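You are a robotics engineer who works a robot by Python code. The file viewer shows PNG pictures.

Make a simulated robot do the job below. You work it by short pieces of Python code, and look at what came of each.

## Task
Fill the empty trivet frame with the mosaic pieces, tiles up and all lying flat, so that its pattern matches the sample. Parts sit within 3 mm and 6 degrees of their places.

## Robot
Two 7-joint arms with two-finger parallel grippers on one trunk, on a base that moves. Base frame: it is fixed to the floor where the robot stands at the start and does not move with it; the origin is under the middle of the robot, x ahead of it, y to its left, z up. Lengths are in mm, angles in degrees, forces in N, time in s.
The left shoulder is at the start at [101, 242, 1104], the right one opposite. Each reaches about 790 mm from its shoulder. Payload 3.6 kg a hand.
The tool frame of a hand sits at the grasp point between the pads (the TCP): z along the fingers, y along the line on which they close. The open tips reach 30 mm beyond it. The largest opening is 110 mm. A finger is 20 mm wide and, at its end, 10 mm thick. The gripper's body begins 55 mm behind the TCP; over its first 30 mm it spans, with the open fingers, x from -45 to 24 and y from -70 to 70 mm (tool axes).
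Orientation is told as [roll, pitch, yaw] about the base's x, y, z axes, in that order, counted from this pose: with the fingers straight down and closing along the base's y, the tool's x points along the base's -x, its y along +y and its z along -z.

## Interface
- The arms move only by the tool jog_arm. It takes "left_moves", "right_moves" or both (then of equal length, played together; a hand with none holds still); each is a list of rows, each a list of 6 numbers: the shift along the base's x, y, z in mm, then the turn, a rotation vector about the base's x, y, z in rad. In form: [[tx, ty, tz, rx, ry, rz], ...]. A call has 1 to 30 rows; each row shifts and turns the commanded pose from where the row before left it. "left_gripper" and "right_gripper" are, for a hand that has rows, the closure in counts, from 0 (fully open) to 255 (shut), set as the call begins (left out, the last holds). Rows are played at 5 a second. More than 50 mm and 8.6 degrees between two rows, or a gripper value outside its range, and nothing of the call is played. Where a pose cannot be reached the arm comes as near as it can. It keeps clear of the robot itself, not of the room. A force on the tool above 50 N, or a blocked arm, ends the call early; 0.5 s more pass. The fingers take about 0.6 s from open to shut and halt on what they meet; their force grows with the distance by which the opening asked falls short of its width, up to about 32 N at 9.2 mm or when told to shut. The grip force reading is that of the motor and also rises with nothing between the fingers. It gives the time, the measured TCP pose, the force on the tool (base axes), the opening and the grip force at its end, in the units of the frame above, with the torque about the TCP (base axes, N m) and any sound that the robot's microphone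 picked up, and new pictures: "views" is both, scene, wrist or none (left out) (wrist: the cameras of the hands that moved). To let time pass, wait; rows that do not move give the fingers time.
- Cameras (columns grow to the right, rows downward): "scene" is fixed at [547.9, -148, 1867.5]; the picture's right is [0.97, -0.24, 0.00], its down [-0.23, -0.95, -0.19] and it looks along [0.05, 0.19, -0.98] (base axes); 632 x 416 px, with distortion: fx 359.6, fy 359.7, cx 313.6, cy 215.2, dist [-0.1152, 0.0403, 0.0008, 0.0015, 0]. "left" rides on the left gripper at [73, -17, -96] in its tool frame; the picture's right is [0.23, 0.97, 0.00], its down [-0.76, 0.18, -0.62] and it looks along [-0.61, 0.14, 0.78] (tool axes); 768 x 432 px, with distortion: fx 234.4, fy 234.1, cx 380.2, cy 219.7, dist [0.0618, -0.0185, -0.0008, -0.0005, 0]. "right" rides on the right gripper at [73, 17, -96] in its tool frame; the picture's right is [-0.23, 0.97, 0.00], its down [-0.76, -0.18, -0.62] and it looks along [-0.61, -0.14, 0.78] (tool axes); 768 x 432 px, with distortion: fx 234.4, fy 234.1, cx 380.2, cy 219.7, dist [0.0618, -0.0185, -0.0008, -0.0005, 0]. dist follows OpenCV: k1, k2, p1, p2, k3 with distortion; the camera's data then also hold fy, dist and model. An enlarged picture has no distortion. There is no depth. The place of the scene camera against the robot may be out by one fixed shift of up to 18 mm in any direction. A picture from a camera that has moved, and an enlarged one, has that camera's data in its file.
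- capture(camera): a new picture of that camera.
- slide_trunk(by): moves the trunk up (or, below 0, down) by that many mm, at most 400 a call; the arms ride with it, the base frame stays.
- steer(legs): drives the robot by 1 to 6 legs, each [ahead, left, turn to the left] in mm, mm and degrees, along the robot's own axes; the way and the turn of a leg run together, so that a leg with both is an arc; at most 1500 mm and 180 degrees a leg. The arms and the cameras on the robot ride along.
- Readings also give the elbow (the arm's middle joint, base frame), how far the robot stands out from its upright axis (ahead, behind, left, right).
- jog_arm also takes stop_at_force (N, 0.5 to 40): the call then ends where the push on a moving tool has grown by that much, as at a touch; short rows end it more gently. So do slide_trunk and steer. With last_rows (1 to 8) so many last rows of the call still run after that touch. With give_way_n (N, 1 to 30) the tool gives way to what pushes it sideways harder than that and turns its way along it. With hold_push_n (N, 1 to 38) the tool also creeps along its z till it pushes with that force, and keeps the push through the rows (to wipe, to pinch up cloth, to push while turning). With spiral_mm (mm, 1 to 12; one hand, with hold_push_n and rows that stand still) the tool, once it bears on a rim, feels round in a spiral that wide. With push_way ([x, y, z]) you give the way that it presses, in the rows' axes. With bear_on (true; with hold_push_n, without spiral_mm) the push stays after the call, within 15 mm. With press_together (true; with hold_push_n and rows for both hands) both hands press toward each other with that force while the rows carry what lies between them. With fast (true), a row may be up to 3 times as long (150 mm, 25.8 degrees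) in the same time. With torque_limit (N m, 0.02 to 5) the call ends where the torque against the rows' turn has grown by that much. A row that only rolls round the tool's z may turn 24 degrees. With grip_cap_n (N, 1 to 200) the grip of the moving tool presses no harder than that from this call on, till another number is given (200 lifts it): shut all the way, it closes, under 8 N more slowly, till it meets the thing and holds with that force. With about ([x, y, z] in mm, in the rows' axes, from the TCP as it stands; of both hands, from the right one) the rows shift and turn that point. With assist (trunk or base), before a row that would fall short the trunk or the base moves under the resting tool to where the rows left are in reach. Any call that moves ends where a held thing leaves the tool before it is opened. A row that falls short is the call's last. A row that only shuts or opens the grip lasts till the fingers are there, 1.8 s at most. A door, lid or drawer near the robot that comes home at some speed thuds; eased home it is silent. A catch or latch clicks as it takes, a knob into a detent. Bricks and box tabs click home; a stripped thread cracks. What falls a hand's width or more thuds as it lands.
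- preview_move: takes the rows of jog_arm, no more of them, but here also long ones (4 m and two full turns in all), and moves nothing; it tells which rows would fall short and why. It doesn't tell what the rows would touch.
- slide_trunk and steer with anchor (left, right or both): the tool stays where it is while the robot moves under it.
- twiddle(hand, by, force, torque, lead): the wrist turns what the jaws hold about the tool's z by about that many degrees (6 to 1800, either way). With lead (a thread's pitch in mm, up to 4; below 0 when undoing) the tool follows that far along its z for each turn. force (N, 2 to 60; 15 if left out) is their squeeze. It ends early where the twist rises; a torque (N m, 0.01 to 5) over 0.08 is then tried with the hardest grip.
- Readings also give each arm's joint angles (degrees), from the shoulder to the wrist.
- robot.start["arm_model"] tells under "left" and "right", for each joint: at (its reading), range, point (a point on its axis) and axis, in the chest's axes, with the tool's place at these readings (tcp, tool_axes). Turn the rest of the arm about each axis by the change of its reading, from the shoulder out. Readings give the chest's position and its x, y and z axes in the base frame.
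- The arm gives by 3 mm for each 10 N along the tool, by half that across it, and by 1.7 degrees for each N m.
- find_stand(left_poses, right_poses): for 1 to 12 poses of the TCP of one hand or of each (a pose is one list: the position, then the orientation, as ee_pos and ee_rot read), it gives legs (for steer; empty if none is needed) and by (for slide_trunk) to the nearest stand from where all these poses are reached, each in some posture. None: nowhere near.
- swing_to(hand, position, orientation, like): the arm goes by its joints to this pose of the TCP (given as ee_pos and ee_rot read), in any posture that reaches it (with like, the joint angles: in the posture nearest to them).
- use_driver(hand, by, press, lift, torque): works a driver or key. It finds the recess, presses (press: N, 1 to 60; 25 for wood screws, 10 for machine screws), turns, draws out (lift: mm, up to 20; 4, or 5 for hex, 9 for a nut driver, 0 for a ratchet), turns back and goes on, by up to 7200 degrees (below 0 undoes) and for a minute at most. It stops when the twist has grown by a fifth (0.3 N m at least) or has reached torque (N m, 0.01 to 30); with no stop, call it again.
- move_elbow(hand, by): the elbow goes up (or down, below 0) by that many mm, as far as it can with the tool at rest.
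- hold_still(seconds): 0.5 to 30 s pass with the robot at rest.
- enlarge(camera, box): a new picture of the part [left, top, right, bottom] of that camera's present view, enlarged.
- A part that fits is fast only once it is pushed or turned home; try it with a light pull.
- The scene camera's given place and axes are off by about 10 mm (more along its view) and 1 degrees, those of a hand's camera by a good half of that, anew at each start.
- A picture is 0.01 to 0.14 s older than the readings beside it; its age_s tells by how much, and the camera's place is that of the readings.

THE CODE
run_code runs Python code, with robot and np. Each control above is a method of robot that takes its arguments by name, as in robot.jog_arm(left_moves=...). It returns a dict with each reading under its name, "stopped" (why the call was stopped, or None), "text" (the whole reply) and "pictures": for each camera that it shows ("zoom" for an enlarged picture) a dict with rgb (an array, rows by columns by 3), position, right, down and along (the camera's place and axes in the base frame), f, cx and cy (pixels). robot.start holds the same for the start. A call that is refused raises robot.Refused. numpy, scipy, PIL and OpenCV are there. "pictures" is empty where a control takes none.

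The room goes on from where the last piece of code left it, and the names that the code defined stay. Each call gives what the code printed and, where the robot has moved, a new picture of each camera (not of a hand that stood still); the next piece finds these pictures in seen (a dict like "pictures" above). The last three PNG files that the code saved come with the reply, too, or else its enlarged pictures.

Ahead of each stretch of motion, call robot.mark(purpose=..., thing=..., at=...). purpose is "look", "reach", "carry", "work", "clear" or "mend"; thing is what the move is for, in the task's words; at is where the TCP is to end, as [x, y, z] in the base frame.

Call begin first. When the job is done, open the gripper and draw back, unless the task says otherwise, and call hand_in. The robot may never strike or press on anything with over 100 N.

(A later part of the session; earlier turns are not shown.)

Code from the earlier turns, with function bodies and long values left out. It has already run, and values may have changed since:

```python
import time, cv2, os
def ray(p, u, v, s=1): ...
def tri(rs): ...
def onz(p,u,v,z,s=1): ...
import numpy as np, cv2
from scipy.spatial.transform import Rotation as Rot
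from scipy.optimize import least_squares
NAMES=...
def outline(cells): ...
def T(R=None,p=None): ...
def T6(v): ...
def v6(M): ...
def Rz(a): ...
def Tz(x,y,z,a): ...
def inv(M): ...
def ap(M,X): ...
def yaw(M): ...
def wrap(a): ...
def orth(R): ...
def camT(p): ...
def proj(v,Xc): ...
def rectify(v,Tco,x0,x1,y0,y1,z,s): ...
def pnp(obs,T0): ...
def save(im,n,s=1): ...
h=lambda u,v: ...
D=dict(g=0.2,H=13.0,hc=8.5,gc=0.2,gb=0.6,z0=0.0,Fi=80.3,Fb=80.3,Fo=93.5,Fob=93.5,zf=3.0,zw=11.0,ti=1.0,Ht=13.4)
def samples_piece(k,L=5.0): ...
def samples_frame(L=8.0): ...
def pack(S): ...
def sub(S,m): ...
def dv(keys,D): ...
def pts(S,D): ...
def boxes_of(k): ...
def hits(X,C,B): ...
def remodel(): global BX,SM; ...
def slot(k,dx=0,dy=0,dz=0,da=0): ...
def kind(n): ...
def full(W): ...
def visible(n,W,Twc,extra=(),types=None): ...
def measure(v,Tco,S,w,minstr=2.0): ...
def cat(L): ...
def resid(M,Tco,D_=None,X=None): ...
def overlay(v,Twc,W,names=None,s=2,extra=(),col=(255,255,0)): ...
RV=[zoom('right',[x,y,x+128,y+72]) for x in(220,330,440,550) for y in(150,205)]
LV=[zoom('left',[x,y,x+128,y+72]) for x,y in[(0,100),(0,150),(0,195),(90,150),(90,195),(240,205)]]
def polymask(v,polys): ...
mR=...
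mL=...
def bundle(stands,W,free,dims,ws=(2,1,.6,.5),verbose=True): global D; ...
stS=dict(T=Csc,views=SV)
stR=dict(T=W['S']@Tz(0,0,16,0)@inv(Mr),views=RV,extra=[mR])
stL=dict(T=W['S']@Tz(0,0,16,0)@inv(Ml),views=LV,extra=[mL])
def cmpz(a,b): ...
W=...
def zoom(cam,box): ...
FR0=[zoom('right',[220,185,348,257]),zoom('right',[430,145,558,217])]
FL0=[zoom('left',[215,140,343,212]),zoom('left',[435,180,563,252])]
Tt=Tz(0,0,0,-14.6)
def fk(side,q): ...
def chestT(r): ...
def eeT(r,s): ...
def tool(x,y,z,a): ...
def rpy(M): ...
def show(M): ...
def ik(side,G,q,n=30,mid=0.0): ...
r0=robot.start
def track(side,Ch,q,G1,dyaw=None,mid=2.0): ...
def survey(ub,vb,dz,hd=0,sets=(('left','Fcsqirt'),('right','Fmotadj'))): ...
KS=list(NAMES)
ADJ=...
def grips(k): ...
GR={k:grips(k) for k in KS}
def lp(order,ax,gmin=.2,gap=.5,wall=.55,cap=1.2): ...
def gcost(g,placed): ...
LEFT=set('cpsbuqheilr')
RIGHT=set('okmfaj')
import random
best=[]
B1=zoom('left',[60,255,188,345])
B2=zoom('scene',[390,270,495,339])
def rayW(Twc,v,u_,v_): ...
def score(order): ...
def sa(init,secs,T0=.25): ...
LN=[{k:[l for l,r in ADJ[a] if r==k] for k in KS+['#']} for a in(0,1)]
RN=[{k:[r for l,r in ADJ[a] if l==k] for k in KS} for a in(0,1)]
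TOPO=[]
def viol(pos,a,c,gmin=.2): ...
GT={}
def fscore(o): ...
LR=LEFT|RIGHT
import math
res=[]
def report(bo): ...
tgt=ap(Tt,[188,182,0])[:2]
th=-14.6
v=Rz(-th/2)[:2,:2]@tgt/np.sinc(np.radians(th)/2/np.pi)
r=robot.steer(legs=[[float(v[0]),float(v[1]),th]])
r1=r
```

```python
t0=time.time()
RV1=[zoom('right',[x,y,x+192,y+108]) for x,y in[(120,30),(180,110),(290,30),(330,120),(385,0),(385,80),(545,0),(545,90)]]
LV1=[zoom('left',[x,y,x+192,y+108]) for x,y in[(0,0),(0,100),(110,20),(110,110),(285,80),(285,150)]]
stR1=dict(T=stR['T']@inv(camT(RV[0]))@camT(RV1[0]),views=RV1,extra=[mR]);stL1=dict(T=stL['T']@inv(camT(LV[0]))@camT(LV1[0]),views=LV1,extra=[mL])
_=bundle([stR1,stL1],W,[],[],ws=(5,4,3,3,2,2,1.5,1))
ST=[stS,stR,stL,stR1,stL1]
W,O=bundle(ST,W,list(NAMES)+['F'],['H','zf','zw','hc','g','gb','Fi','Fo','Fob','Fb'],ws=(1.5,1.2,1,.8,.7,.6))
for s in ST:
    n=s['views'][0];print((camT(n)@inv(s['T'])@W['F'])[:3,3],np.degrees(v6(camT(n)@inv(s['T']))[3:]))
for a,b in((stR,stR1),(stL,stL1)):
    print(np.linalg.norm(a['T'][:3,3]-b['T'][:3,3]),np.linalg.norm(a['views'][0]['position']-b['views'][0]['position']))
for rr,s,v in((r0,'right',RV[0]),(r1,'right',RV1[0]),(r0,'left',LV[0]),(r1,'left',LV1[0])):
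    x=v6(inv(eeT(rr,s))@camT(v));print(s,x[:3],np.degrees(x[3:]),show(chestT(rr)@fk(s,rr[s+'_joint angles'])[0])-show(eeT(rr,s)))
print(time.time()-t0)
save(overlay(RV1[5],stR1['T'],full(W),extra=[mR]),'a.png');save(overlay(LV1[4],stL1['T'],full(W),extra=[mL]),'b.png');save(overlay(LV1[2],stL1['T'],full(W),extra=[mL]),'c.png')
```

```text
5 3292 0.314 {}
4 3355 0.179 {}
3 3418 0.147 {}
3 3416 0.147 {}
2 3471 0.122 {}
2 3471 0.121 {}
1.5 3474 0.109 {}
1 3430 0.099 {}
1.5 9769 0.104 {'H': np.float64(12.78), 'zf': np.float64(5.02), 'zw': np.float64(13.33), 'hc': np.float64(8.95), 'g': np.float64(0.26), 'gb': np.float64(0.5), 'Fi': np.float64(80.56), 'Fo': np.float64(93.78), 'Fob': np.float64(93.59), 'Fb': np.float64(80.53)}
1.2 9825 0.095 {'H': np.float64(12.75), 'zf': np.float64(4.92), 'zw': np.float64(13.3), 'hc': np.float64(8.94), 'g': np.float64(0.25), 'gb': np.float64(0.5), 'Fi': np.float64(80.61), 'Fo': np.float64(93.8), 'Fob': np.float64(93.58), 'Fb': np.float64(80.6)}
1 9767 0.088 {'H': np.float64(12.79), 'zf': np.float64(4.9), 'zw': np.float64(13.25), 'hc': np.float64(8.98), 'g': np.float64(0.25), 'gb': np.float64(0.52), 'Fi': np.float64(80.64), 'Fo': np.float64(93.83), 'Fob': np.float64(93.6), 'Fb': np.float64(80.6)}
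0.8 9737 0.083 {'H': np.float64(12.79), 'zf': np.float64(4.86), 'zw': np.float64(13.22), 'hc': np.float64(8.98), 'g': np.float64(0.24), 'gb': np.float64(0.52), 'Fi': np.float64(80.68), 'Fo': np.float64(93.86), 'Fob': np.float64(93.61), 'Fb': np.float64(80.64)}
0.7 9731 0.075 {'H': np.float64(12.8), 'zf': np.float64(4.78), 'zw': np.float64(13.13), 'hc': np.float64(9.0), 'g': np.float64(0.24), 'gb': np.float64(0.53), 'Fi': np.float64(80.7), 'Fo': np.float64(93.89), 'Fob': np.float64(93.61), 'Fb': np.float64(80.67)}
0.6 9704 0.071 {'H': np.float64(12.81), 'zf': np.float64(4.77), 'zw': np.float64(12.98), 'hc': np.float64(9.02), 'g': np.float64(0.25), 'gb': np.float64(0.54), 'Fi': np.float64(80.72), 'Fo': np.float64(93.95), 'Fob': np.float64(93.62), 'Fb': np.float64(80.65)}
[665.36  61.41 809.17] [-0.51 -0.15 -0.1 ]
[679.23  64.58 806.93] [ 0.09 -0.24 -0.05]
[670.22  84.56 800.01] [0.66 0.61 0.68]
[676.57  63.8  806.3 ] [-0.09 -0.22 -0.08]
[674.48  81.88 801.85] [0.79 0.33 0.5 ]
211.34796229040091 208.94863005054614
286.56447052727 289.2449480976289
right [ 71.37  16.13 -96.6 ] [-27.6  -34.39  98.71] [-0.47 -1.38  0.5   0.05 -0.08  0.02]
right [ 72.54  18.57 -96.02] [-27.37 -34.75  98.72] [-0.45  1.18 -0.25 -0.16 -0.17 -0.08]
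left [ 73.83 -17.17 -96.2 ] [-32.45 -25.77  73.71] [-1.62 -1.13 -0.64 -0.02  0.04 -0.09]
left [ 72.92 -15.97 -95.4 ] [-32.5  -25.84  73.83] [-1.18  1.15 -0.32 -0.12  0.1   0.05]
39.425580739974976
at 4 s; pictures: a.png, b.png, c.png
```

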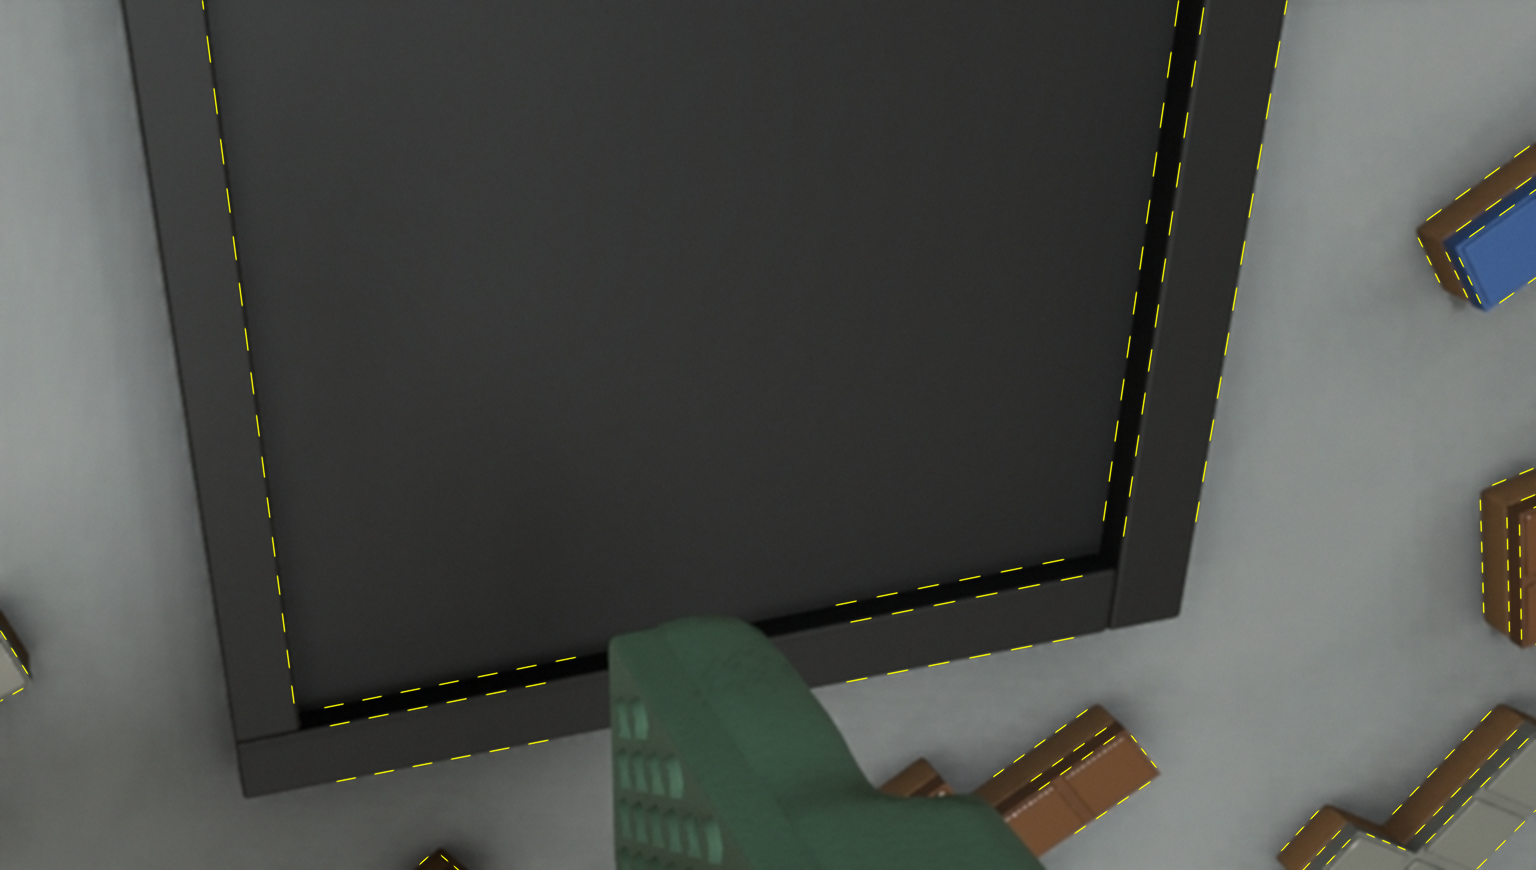

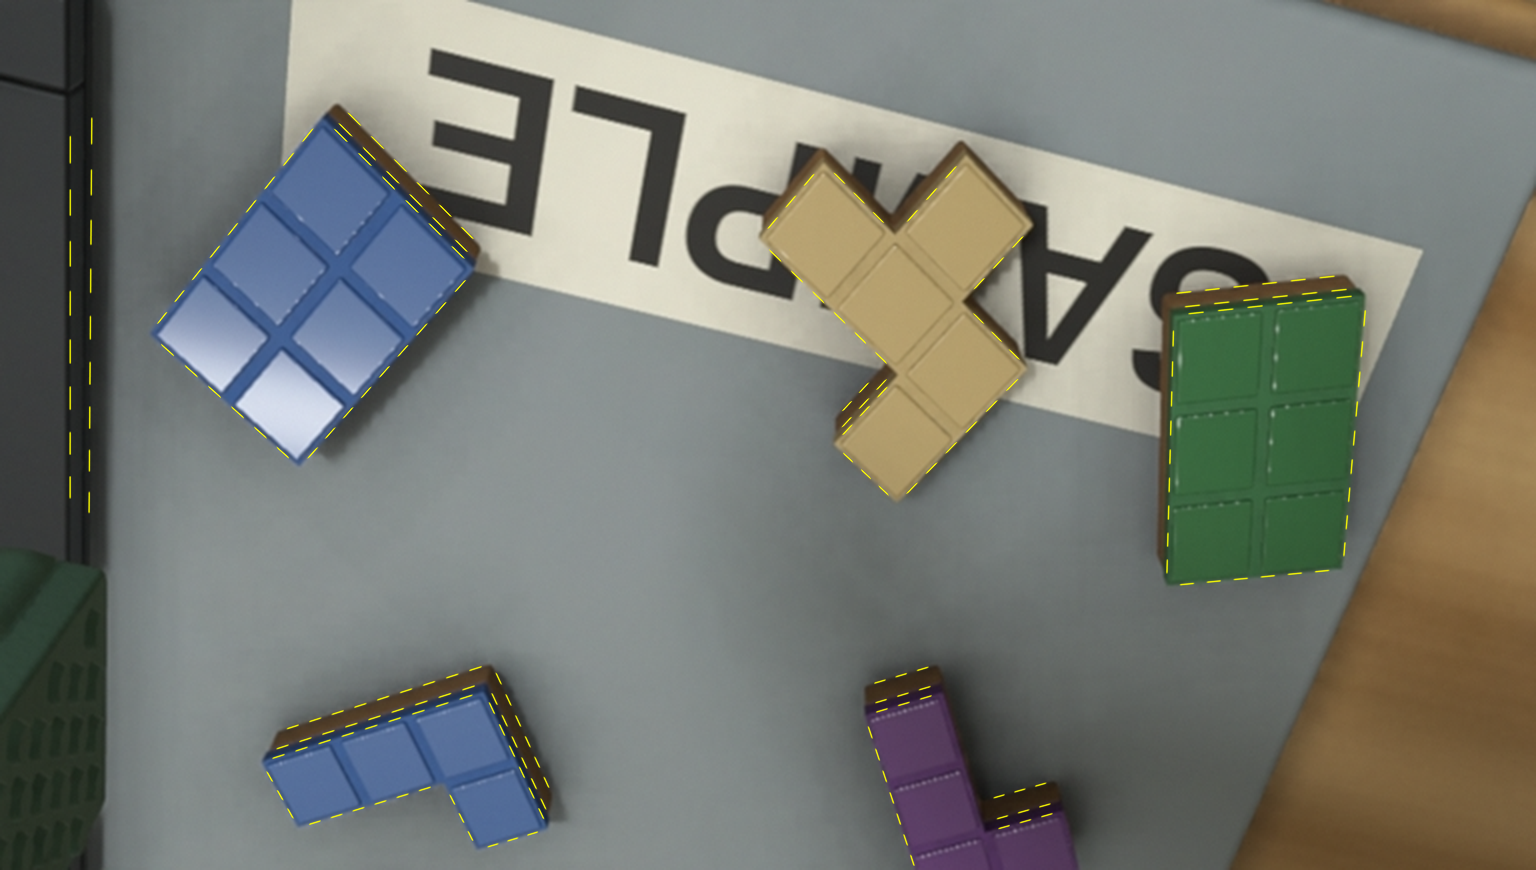

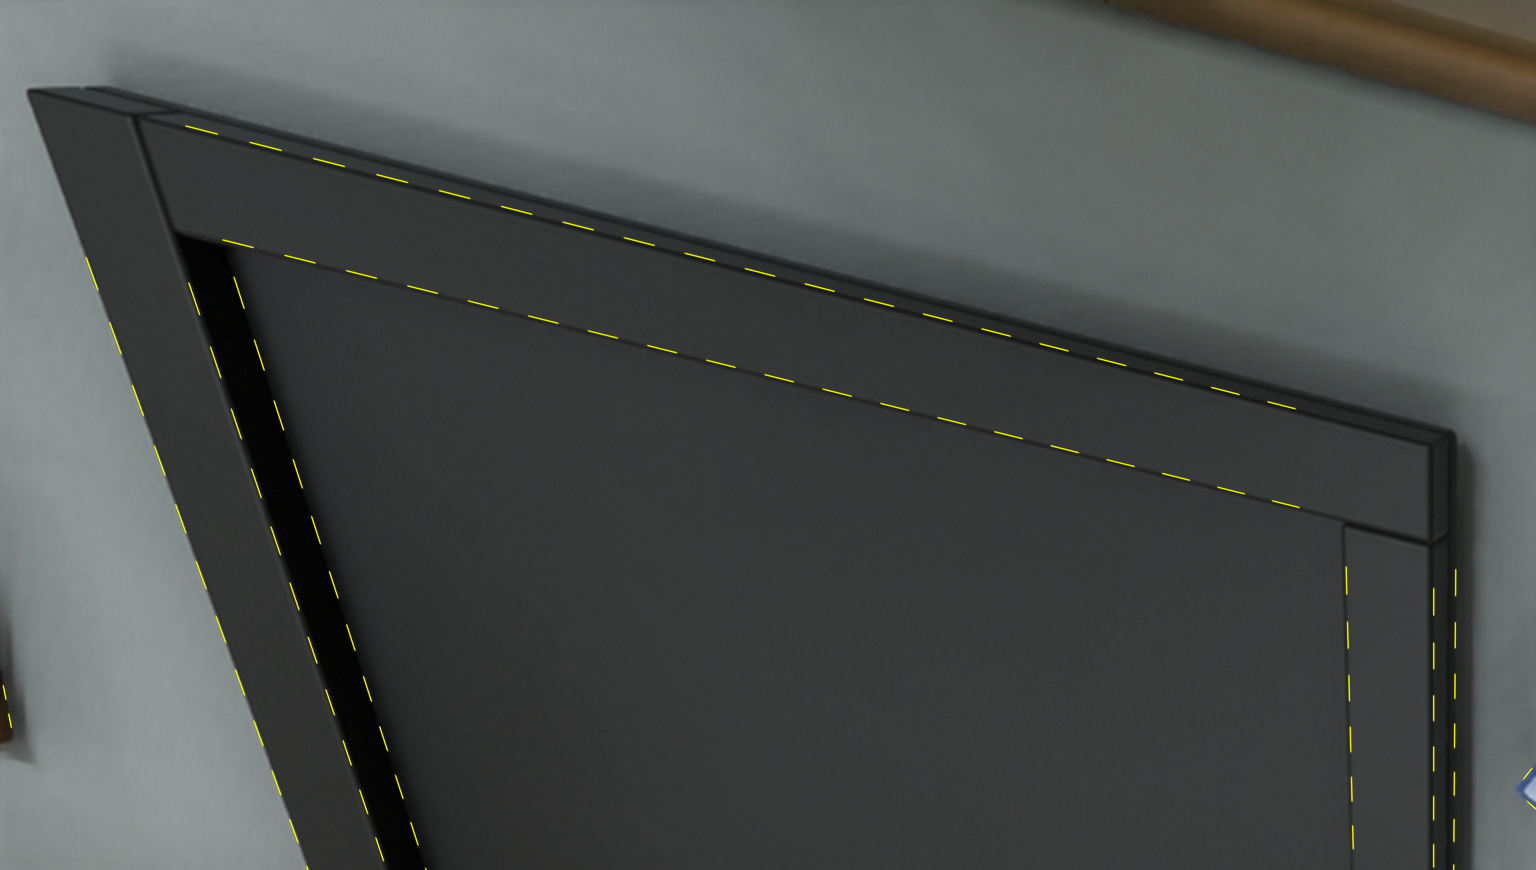

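```python
src=open('lib1.py').read()
i=src.index('def measure');j=src.index('def cat')
m=src[i:j].replace("tt=np.c_[S['t']*S['L'][:,None]/2,np.zeros(len(X))]","tt=(S['t'] if S['t'].shape[1]==3 else np.c_[S['t'],np.zeros(len(X))])*S['L'][:,None]/2")
exec(m)
def pts(S,D): return S['X'] if 'X' in S else np.c_[S['p']+dv(S['ik'],D)[:,None]*S['n'],dv(S['zk'],D)]
XN={'right':T(orth(np.array([[-0.2275,0.9738,0],[-0.762,-0.178,-0.6225],[-0.606,-0.1415,0.7827]]).T),[73,17,-96]),
    'left':T(orth(np.array([[0.2275,0.9738,0],[-0.762,0.178,-0.6225],[-0.606,0.1415,0.7827]]).T),[73,-17,-96])}
XC={}
for s,V,pp in(('right',FR0,[(381,66),(459,203),(184,92),(187,265)]),('left',FL0,[(494,71),(493,243),(265,57),(185,201)])):
    obs=[(V[0],(10,-55,30),pp[0]),(V[0],(-10,-55,30),pp[1]),(V[1],(10,55,30),pp[2]),(V[1],(-10,55,30),pp[3])]
    print([proj(v,ap(inv(XN[s]),np.array(X,float)))-uv for v,X,uv in obs])
    M,res=pnp(obs,inv(XN[s]));XC[s]=inv(M);print(s,XC[s][:3,3],np.degrees(v6(XC[s]@inv(XN[s]))[3:]),res)
def fin_samples(w,a=10,zt=30):
    X=[];t=[];id=[]
    for sg in(-1,1):
        for x in(-6,-3,0,3,6):X.append((x,sg*w/2,zt));t.append((1,0,0));id.append((0,sg,1))
        for z in np.arange(0,28,3.):
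            for sx in(-1,1):X.append((sx*a,sg*w/2,z));t.append((0,0,1));id.append((sx,sg,0))
    return dict(X=np.array(X,float),t=np.array(t,float),L=np.full(len(X),3.),id=np.array(id))
def draw(v,M,S,s=1,g=.6):
    im=(255*(v['rgb']/255.)**g).astype(np.uint8);im=cv2.resize(im,None,fx=s,fy=s,interpolation=cv2.INTER_CUBIC)
    for a,b in zip(proj(v,ap(M,S['X']-S['t']*.7)),proj(v,ap(M,S['X']+S['t']*.7))):
        cv2.line(im,tuple(np.round(((a+.5)*s-.5)*16).astype(int).tolist()),tuple(np.round(((b+.5)*s-.5)*16).astype(int).tolist()),(255,255,0),1,cv2.LINE_AA,4)
    return im
S=fin_samples(110)
save(np.vstack([np.hstack([draw(v,inv(XC['right']),S) for v in FR0]),np.hstack([draw(v,inv(XC['left']),S) for v in FL0])]),'a.png')
for s,sts,rs in(('right',(stR,stR1),(r0,r1)),('left',(stL,stL1),(r0,r1))):
    for st,rr in zip(sts,rs): print(s,show(st['T']@inv(XC[s]))-show(camT(st['views'][0])@inv(XN[s])),show(st['T']@inv(XC[s]))-show(chestT(rr)@fk(s,rr[s+'_joint angles'])[0]))
```

```text
[array([ 34.44, -26.7 ]), array([ 37.97, -14.95]), array([ 79.42, -45.05]), array([ 74.58, -32.68])]
right [ 80.36  23.38 -96.45] [ 0.11 -1.58 -0.42] [-1.73 -1.37  2.15  1.3   0.43  0.24 -0.73 -0.1 ]
[array([-65.82,   5.86]), array([-62.98,  19.  ]), array([-46.67,  12.27]), array([-48.41,  17.4 ])]
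left [ 79.33 -15.86 -95.47] [ 1.94 -3.18  1.23] [-2.01 -1.92  2.81  2.08  1.82 -0.41 -2.64  0.48]
right [ 2.61 -6.02 -8.26  0.02  1.83 -0.37] [ 4.93 -5.09 -8.07  0.12  1.8  -0.28]
right [ 3.35 -6.88 -8.88  0.13  1.81 -0.34] [ 4.8  -7.02 -8.37  0.12  1.84 -0.28]
left [ 6.04 -9.02 -8.7   1.3   2.56  0.57] [ 6.83 -8.06 -7.86  1.29  2.51  0.7 ]
left [ 3.59 -9.53 -8.22  1.28  2.65  0.75] [ 5.23 -9.83 -8.41  1.41  2.48  0.61]
at 4 s; pictures: a.png
```

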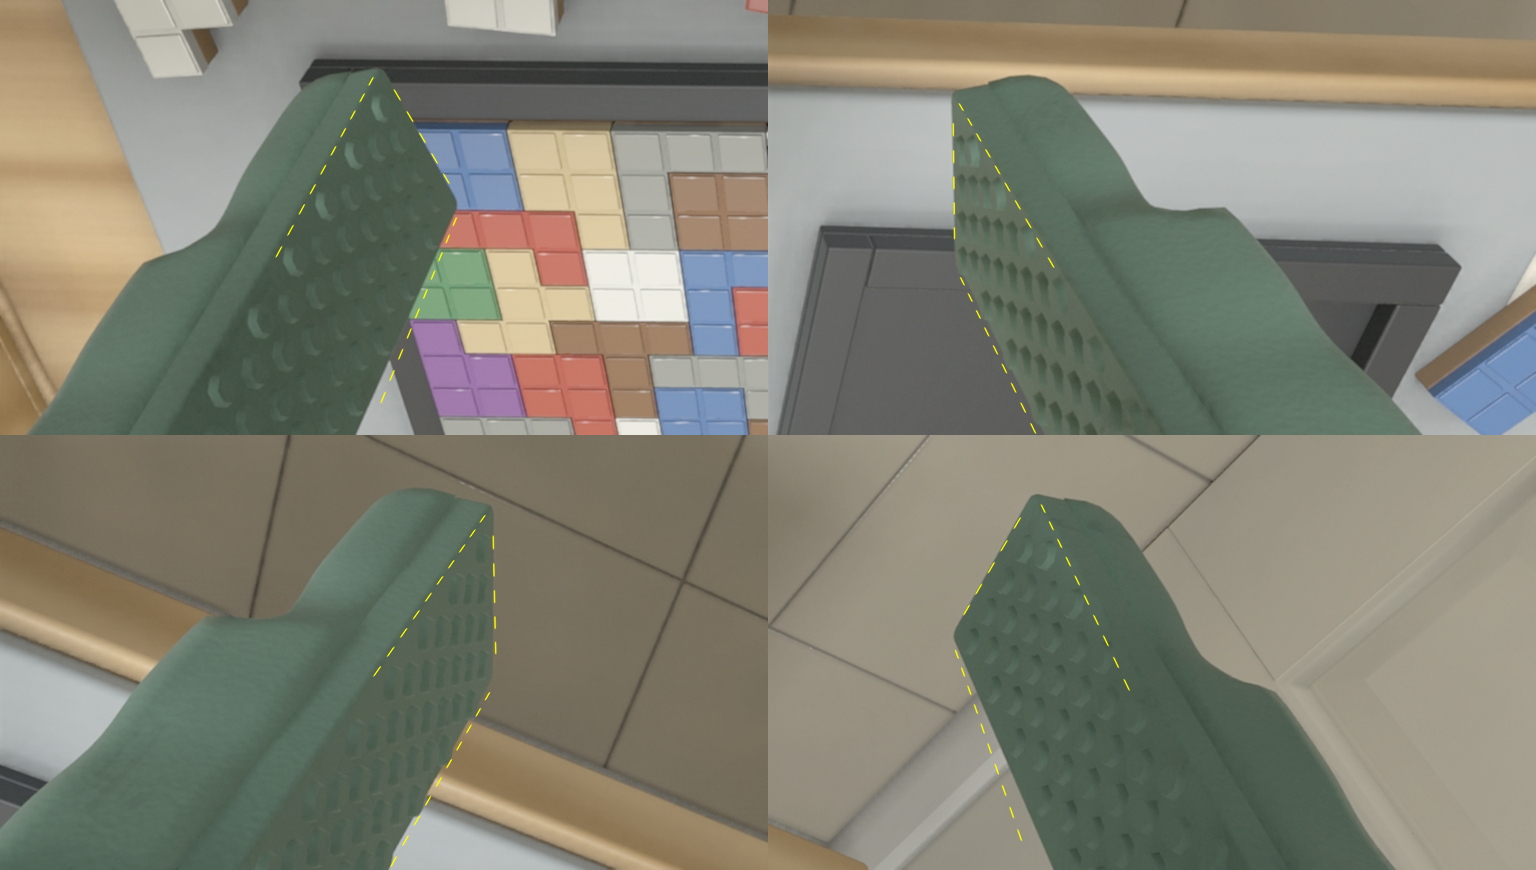

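```python
lib=r'''
SIDES=('left','right')
def meanT(L,w):
    w=np.array(w,float)/sum(w);return L[0]@T6(sum(wi*v6(inv(L[0])@M) for wi,M in zip(w,L)))
def readT(rr,s,v): return [eeT(rr,s),camT(v)@inv(XN[s]),chestT(rr)@fk(s,rr[s+'_joint angles'])[0]]
FP=dict(a=10.,tp=0.,dl=0.);WB=np.eye(4);SC=1.0
def finX(M,FP):
    X=M['X0'].copy();i=M['id'];X[:,1]+=i[:,1]*FP['dl'];X[:,0]=np.where(i[:,0]!=0,i[:,0]*(FP['a']+FP['tp']*(30-X[:,2])/30),X[:,0]);return X
def finmeas(s,V,w,win):
    S=fin_samples(w);S['X0']=S['X'];S['X']=finX(S,FP)
    keep=((S['id'][:,0]<=0)&(S['id'][:,1]*(S['X'][:,1]-XC[s][1,3])>8)&((S['id'][:,0]==0)|(S['id'][:,1]*(S['X'][:,1]-XC[s][1,3])>55)))|((S['id'][:,0]==1)&(S['id'][:,1]*(S['X'][:,1]-XC[s][1,3])>30))
    return cat([measure(v,inv(XC[s]),sub(S,keep),win,1.0) for v in V])
def calib(verbose=True,corners=()):
    global XC,FP,WB,SC
    def un(x): return {s:XN[s]@T6(x[6*i:6*i+6]*[1,1,1,.01,.01,.01]) for i,s in enumerate(SIDES)},Tz(670,70,800,0)@Tz(*x[12:16])@Tz(-670,-70,-800,0),1+x[16]/100,dict(a=10+x[17],tp=x[18],dl=x[19])
    def pe(X,B,sc,s,Tc,Tr):
        Tc=Tc.copy();Tc[:3,3]=(Tc[:3,3]-[670,70,800])*sc+[670,70,800];A=B@Tc@inv(X[s]);return np.r_[A[:3,3]-Tr[:3,3],np.degrees(v6(A@inv(Tr))[3:])]
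    def f(x):
        X,B,sc,fp=un(x);R=[x[:12]/[6,6,6,2,2,2,6,6,6,2,2,2],x[16:]/[1,1,1,.5]]
        for s,Tc,Tr in HE:R.append(pe(X,B,sc,s,Tc,Tr)/[.6,.6,.6,.07,.07,.07])
        for s,M in FO:R.append(resid(M,inv(X[s]),X=finX(M,fp))/.2)
        for s,v,Xp,uv in corners:R.append((proj(v,ap(inv(X[s]),np.array(Xp,float)*[fp['a']/10,1,1]))-uv)/3)
        return np.concatenate(R)
    r=least_squares(f,np.zeros(20),loss='soft_l1',f_scale=2);XC,WB,SC,FP=un(r.x);sd=np.sqrt(np.diag(np.linalg.inv(r.jac.T@r.jac)))
    if verbose:
        for s in SIDES:print(s,XC[s][:3,3],np.degrees(v6(XC[s]@inv(XN[s]))[3:]))
        print('WB',r.x[12:16],'scale',round(SC,4),FP,'\nsd',sd)
        for s,Tc,Tr in HE[-12:]:print(s,pe(XC,WB,SC,s,Tc,Tr))
        for s,M in FO:print(s,len(M['L']),resid(M,inv(XC[s]),X=finX(M,FP)).std().round(3))
def gripmask(s,w):
    B=[[[-48,-85,-92],[27,85,-52]]]
    for sg in(-1,1):
        for y0,y1,x,z0,z1 in((-1.0,12,11.5,-60,31),(0,22,12.5,-60,10),(0,28,14,-60,-20)):
            ys=sorted((sg*(w/2+y0),sg*(w/2+y1)));B.append([[-x,ys[0],z0],[x,ys[1],z1]])
    B=np.array(B,float)
    return lambda Xc:hits(ap(XC[s],Xc),XC[s][:3,3],B)
'''
open('lib4.py','w').write(lib); exec(lib)
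HE=[(s,st['T'],meanT(readT(rr,s,st['views'][0]),[1,1,1])) for s,st,rr in(('right',stR,r0),('right',stR1,r1),('left',stL,r0),('left',stL1,r1))]
FO=[];cor=[]
for s,V,pp in(('right',FR0,[(381,66),(459,203),(184,92),(187,265)]),('left',FL0,[(494,71),(493,243),(265,57),(185,201)])):
    cor+=[(s,V[0],(10,-55,30),pp[0]),(s,V[0],(-10,-55,30),pp[1]),(s,V[1],(10,55,30),pp[2]),(s,V[1],(-10,55,30),pp[3])]
calib(corners=cor)
for win in(.8,.5):
    FO=[('right',finmeas('right',FR0,110,win)),('left',finmeas('left',FL0,110,win))];calib(win==.5)
S=fin_samples(110);S['X0']=S['X'];S['X']=finX(S,FP)
save(np.vstack([np.hstack([draw(v,inv(XC['right']),S) for v in FR0]),np.hstack([draw(v,inv(XC['left']),S) for v in FL0])]),'a.png')
def maskimg(s,v,w):
    U,V=np.meshgrid(np.arange(0,768),np.arange(0,432));K=np.array([[v['f'],0,v['cx']],[0,v['fy'],v['cy']],[0,0,1]])
    xy=cv2.undistortPoints(np.stack([U,V],-1).reshape(-1,1,2).astype(float),K,v['dist'])[:,0];m=gripmask(s,w)(np.c_[xy,np.ones(len(xy))]*400).reshape(432,768)
    im=v['rgb'].copy();im[cv2.morphologyEx(m.astype(np.uint8),cv2.MORPH_GRADIENT,np.ones((2,2)))>0]=(255,0,0);return im
save(np.hstack([maskimg(s,seen[s],110) for s in SIDES]),'b.png')
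```

```text
left [ 73.12 -20.18 -98.05] [ 0.65 -0.61  0.48]
right [ 76.22  23.48 -98.76] [ 0.02  0.2  -0.24]
WB [-2.23  7.02  6.45  0.12] scale 1.0044 {'a': np.float64(9.634231016932594), 'tp': np.float64(4.265773417064035e-17), 'dl': np.float64(-4.774566685473474e-17)} 
sd [0.24 0.21 0.37 0.09 0.12 0.13 0.24 0.22 0.38 0.09 0.12 0.13 0.55 0.4  0.72 0.08 0.16 0.13 1.   0.5 ]
right [-0.46  0.1   0.29  0.03  0.   -0.  ]
right [ 0.6   0.24 -0.36 -0.01 -0.   -0.03]
left [ 0.05 -0.47  0.08 -0.02 -0.02 -0.03]
left [-0.16  0.1  -0.02  0.02  0.01  0.02]
left [ 73.03 -20.04 -98.6 ] [ 0.69 -0.61  0.4 ]
right [ 76.5   23.55 -99.42] [ 0.03  0.19 -0.28]
WB [-2.23  7.32  7.    0.17] scale 1.0045 {'a': np.float64(9.703480206997476), 'tp': np.float64(-0.034878685955554864), 'dl': np.float64(0.23180084324512618)} 
sd [0.2  0.24 1.2  0.09 0.12 0.11 0.19 0.22 1.22 0.09 0.11 0.11 0.93 0.39 1.42 0.07 0.17 0.12 0.15 0.45]
right [-0.1   0.03  0.23  0.03  0.01  0.  ]
right [ 0.92  0.29 -0.43 -0.01 -0.   -0.02]
left [-0.2  -0.62  0.14  0.02 -0.01 -0.06]
left [-0.46  0.23  0.04  0.06  0.   -0.01]
right 40 0.038
left 31 0.07
at 4 s; pictures: a.png, b.png
```

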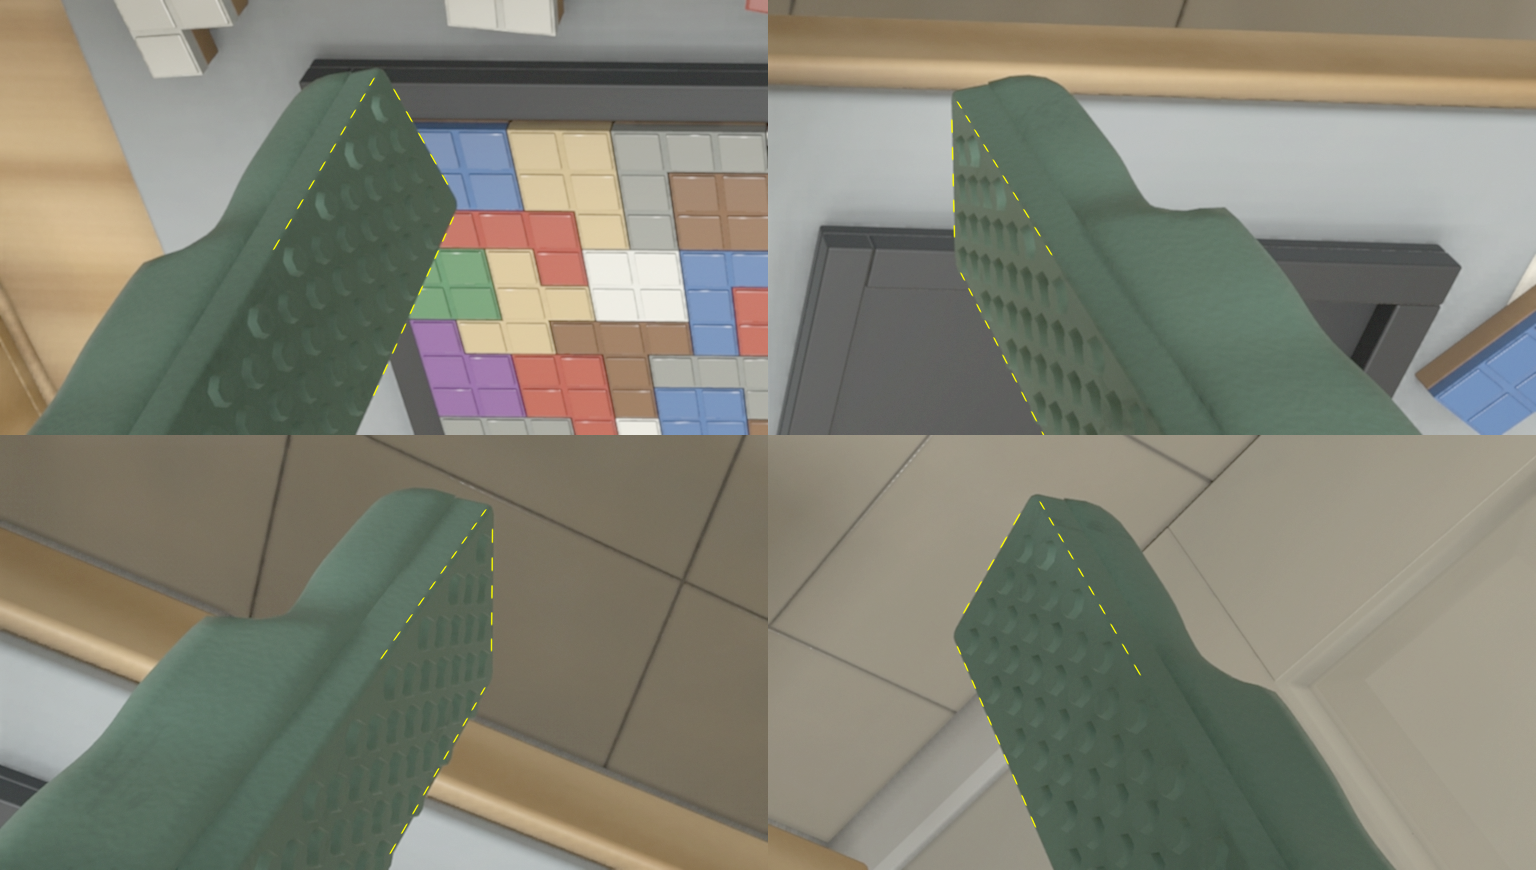

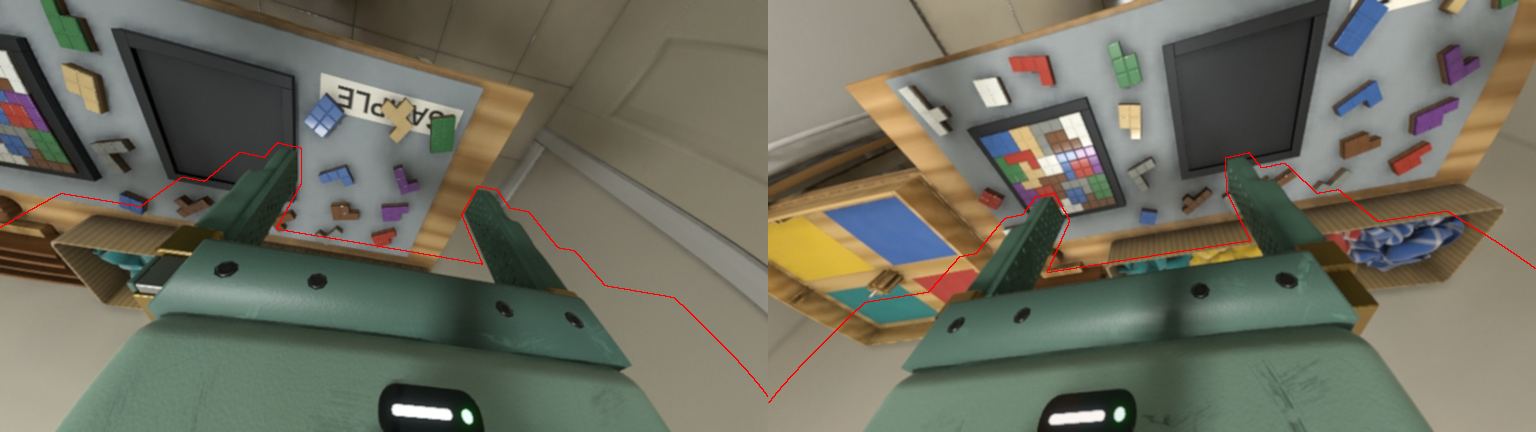

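```python
lib=r'''
O0=np.array([670,70,800.])
def w2b(M):
    M=M.copy();M[:3,3]=(M[:3,3]-O0)*SC+O0;return WB@M
def b2w(M):
    M=inv(WB)@M;M[:3,3]=(M[:3,3]-O0)/SC+O0;return M
def counts(w): return int(round(255*(1-w/110)))
def ease(n,ramp=2.5):
    v=np.minimum(1,np.minimum(np.arange(1,n+1),np.arange(n,0,-1))/ramp);return np.cumsum(v)/v.sum()
def arc(A,B,da,ztop=None,up=0,down=0,vmax=42,wmax=8.2):
    # poses from A to B: straight up by 'up', over ztop, straight down by 'down'; turns by da about z
    a=A[:3,3]+[0,0,up];b=B[:3,3]+[0,0,down];tilt=Rot.from_matrix(B[:3,:3]@(Rz(da)@A[:3,:3]).T).as_rotvec()
    for n in range(2,60):
        s=ease(n);Q=a+s[:,None]*(b-a)
        if ztop is not None:
            t=np.arange(1,n+1)/n;Q[:,2]+=np.maximum(ztop-Q[:,2],0)*np.sin(np.pi*np.minimum(np.minimum(t,1-t)*n/min(n,6),.5))
        if np.linalg.norm(np.diff(np.r_[[a],Q],axis=0),axis=1).max()<=vmax and np.diff(np.r_[0,s]).max()*abs(da)<=wmax:break
    L=[T(A[:3,:3],A[:3,3]+[0,0,up*f]) for f in((.35,1) if up else())]
    L+=[T(Rot.from_rotvec(tilt*si).as_matrix()@Rz(da*si)@A[:3,:3],q) for si,q in zip(s,Q)]
    return L+[T(B[:3,:3],B[:3,3]+[0,0,down*f]) for f in((.3,0) if down else())]
def rows(A,L):
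    R=[]
    for B in L:R.append(np.r_[B[:3,3]-A[:3,3],Rot.from_matrix(B[:3,:3]@A[:3,:3].T).as_rotvec()].tolist());A=B
    return R
LOG=[]
def brief(r,s): return f"t {r['t']} {s} pos {r[s+'_ee_pos']} rot {r[s+'_ee_rot']} F {r[s+'_ft_force']} M {r[s+'_moment']} w {r[s+'_gripper_width']} grip {r[s+'_finger_force']} q {r[s+'_joint angles']} chest {r['chest position']} stop {r['stopped']} "+str({k:r[k] for k in r if k not in robot.start})
def play(paths,grip=None,check=True,**kw):
    global last
    n=max(len(L) for L in paths.values());a={}
    for s,L in paths.items():a[s+'_moves']=rows(CMD[s],L+[L[-1]]*(n-len(L)))
    if check:
        pv=robot.preview_move(**a)
        if 'every row is in reach' not in pv['text']:raise RuntimeError(pv['text'])
    for s,c in(grip or {}).items():kw[s+'_gripper']=c
    r=robot.jog_arm(**a,**kw);last=r
    for s,L in paths.items():
        PSI[s]+=np.degrees(sum(x[5] for x in a[s+'_moves']));CMD[s]=L[-1];print(brief(r,s))
    LOG.append((dict(CMD),r));return r
def gripT(g,flip,depth):
    # tool pose in the piece's frame
    return tool(*g['c'],D['H']-depth+30,flip)
'''
open('lib5.py','w').write(lib); exec(lib)
CMD={'right':HE[1][2].copy(),'left':HE[3][2].copy()}
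for s in SIDES: CMD[s]=tool(*CMD[s][:3,3],-14.55)
PSI={s:-14.55 for s in SIDES};last=r1
YF=yaw(w2b(W['F']));print(YF)
def turn(s,B,want): # turn that ends at B with unwrapped yaw near want (relative to the frame)
    return want+YF+wrap(rpy(B)[2]-want-YF)-PSI[s]
g=min([g for g in GR['a'] if g['ax']==1],key=lambda g:gcost(g,KS));print(g)
B=w2b(W['a']@gripT(g,-180,-25));L=arc(CMD['right'],B,turn('right',B,-89),down=15)
print(len(L),show(B))
robot.mark(purpose='reach',thing='white P mosaic piece',at=w2b(W['a']@gripT(g,-180,3.8))[:3,3].round(1).tolist())
r=play({'right':L},{'right':counts(46)})
```

```text
-14.757924137357433
{'k': 'a', 'ax': 1, 'c': array([ 0.2, -1.6]), 'w': np.float64(32.0), 'ov': np.float64(20.0), 'ecc': np.float64(0.20000000000000284), 'out': np.float64(-9.799999999999997), 'under': {'#', 'e', 'g'}}
15 [ 702.48 -393.57  875.12    0.      0.   -103.83]
t 7.5 right pos [700.6, -392.4, 874.5] rot [-0.1, 0.2, -103.6] F [-0.5, 0.5, 0.4] M [0.02, 0.0, -0.01] w 46.3 grip 0.0 q [108.9, 51.8, -106.7, 76.1, -111.9, 94.7, -96.3] chest [308.9, 106.6, 1107.7] stop None {"right joints allow a turn about the tool's z of": [290.0, -70.0]}
at 8 s; pictures: scene, right
```

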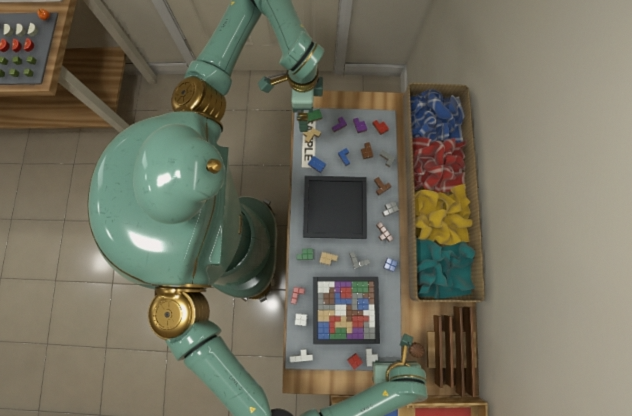

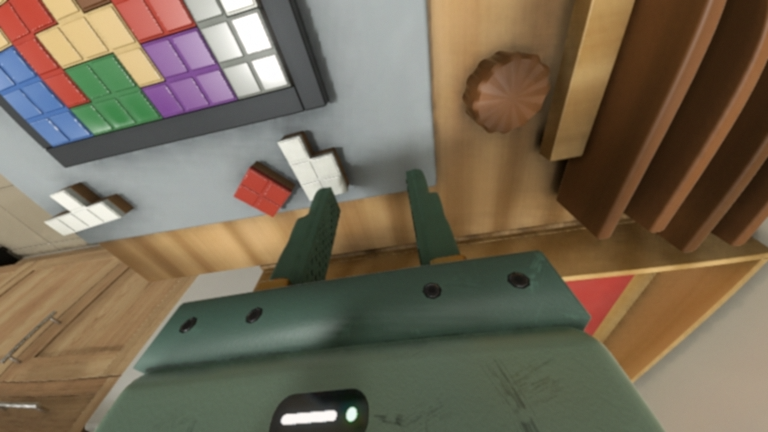

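```python
print(r['text']);r2=r
ZE2=zoom('scene',[310,325,415,394]);save(overlay(ZE2,stS['T'],full(W)),'a.png')
RV2=[zoom('right',[225,125,353,197+25]),zoom('right',[150,30,342,138]),zoom('right',[0,60,192,168]),zoom('right',[20,160,212,268])]
FR2=[zoom('right',[300,160,428,232])]
Tc=b2w(meanT(readT(r,'right',RV2[0]),[1,1,1]))@XC['right']
save(overlay(RV2[0],Tc,full(W)),'b.png');save(overlay(RV2[1],Tc,full(W)),'c.png')
```

```text
t: 7.5
left_ee_pos: [637.4, 299.3, 1053.3]
left_ee_rot: [0.0, 0.0, -14.5]
left_ft_force: [-0.5, -0.8, 0.2]
left_moment: [0.03, -0.02, 0.01]
left_gripper_width: 110.2
left_finger_force: 0.2
left_joint angles: [125.9, 68.4, -82.8, 134.4, 163.9, -130.6, 117.3]
left_elbow: [581.7, 572.8, 1165.0]
right_ee_pos: [700.6, -392.4, 874.5]
right_ee_rot: [-0.1, 0.2, -103.6]
right_ft_force: [-0.5, 0.5, 0.4]
right_moment: [0.02, 0.0, -0.01]
right_gripper_width: 46.3
right_finger_force: 0.0
right_joint angles: [108.9, 51.8, -106.7, 76.1, -111.9, 94.7, -96.3]
right_elbow: [415.8, -405.9, 1116.9]
right joints allow a turn about the tool's z of: [290.0, -70.0]
trunk travel left (down, up): [-221.0, 542.0]
robot x, y, heading: [227.4, 128.8, -14.5]
stands out: [645.0, 299.0, 585.0, 538.0]
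chest position: [308.9, 106.6, 1107.7]
chest axes: [[0.9424, -0.2455, -0.2273], [0.2521, 0.9677, 0.0], [0.22, -0.0573, 0.9738]]
at 8 s; pictures: a.png, b.png, c.png
```

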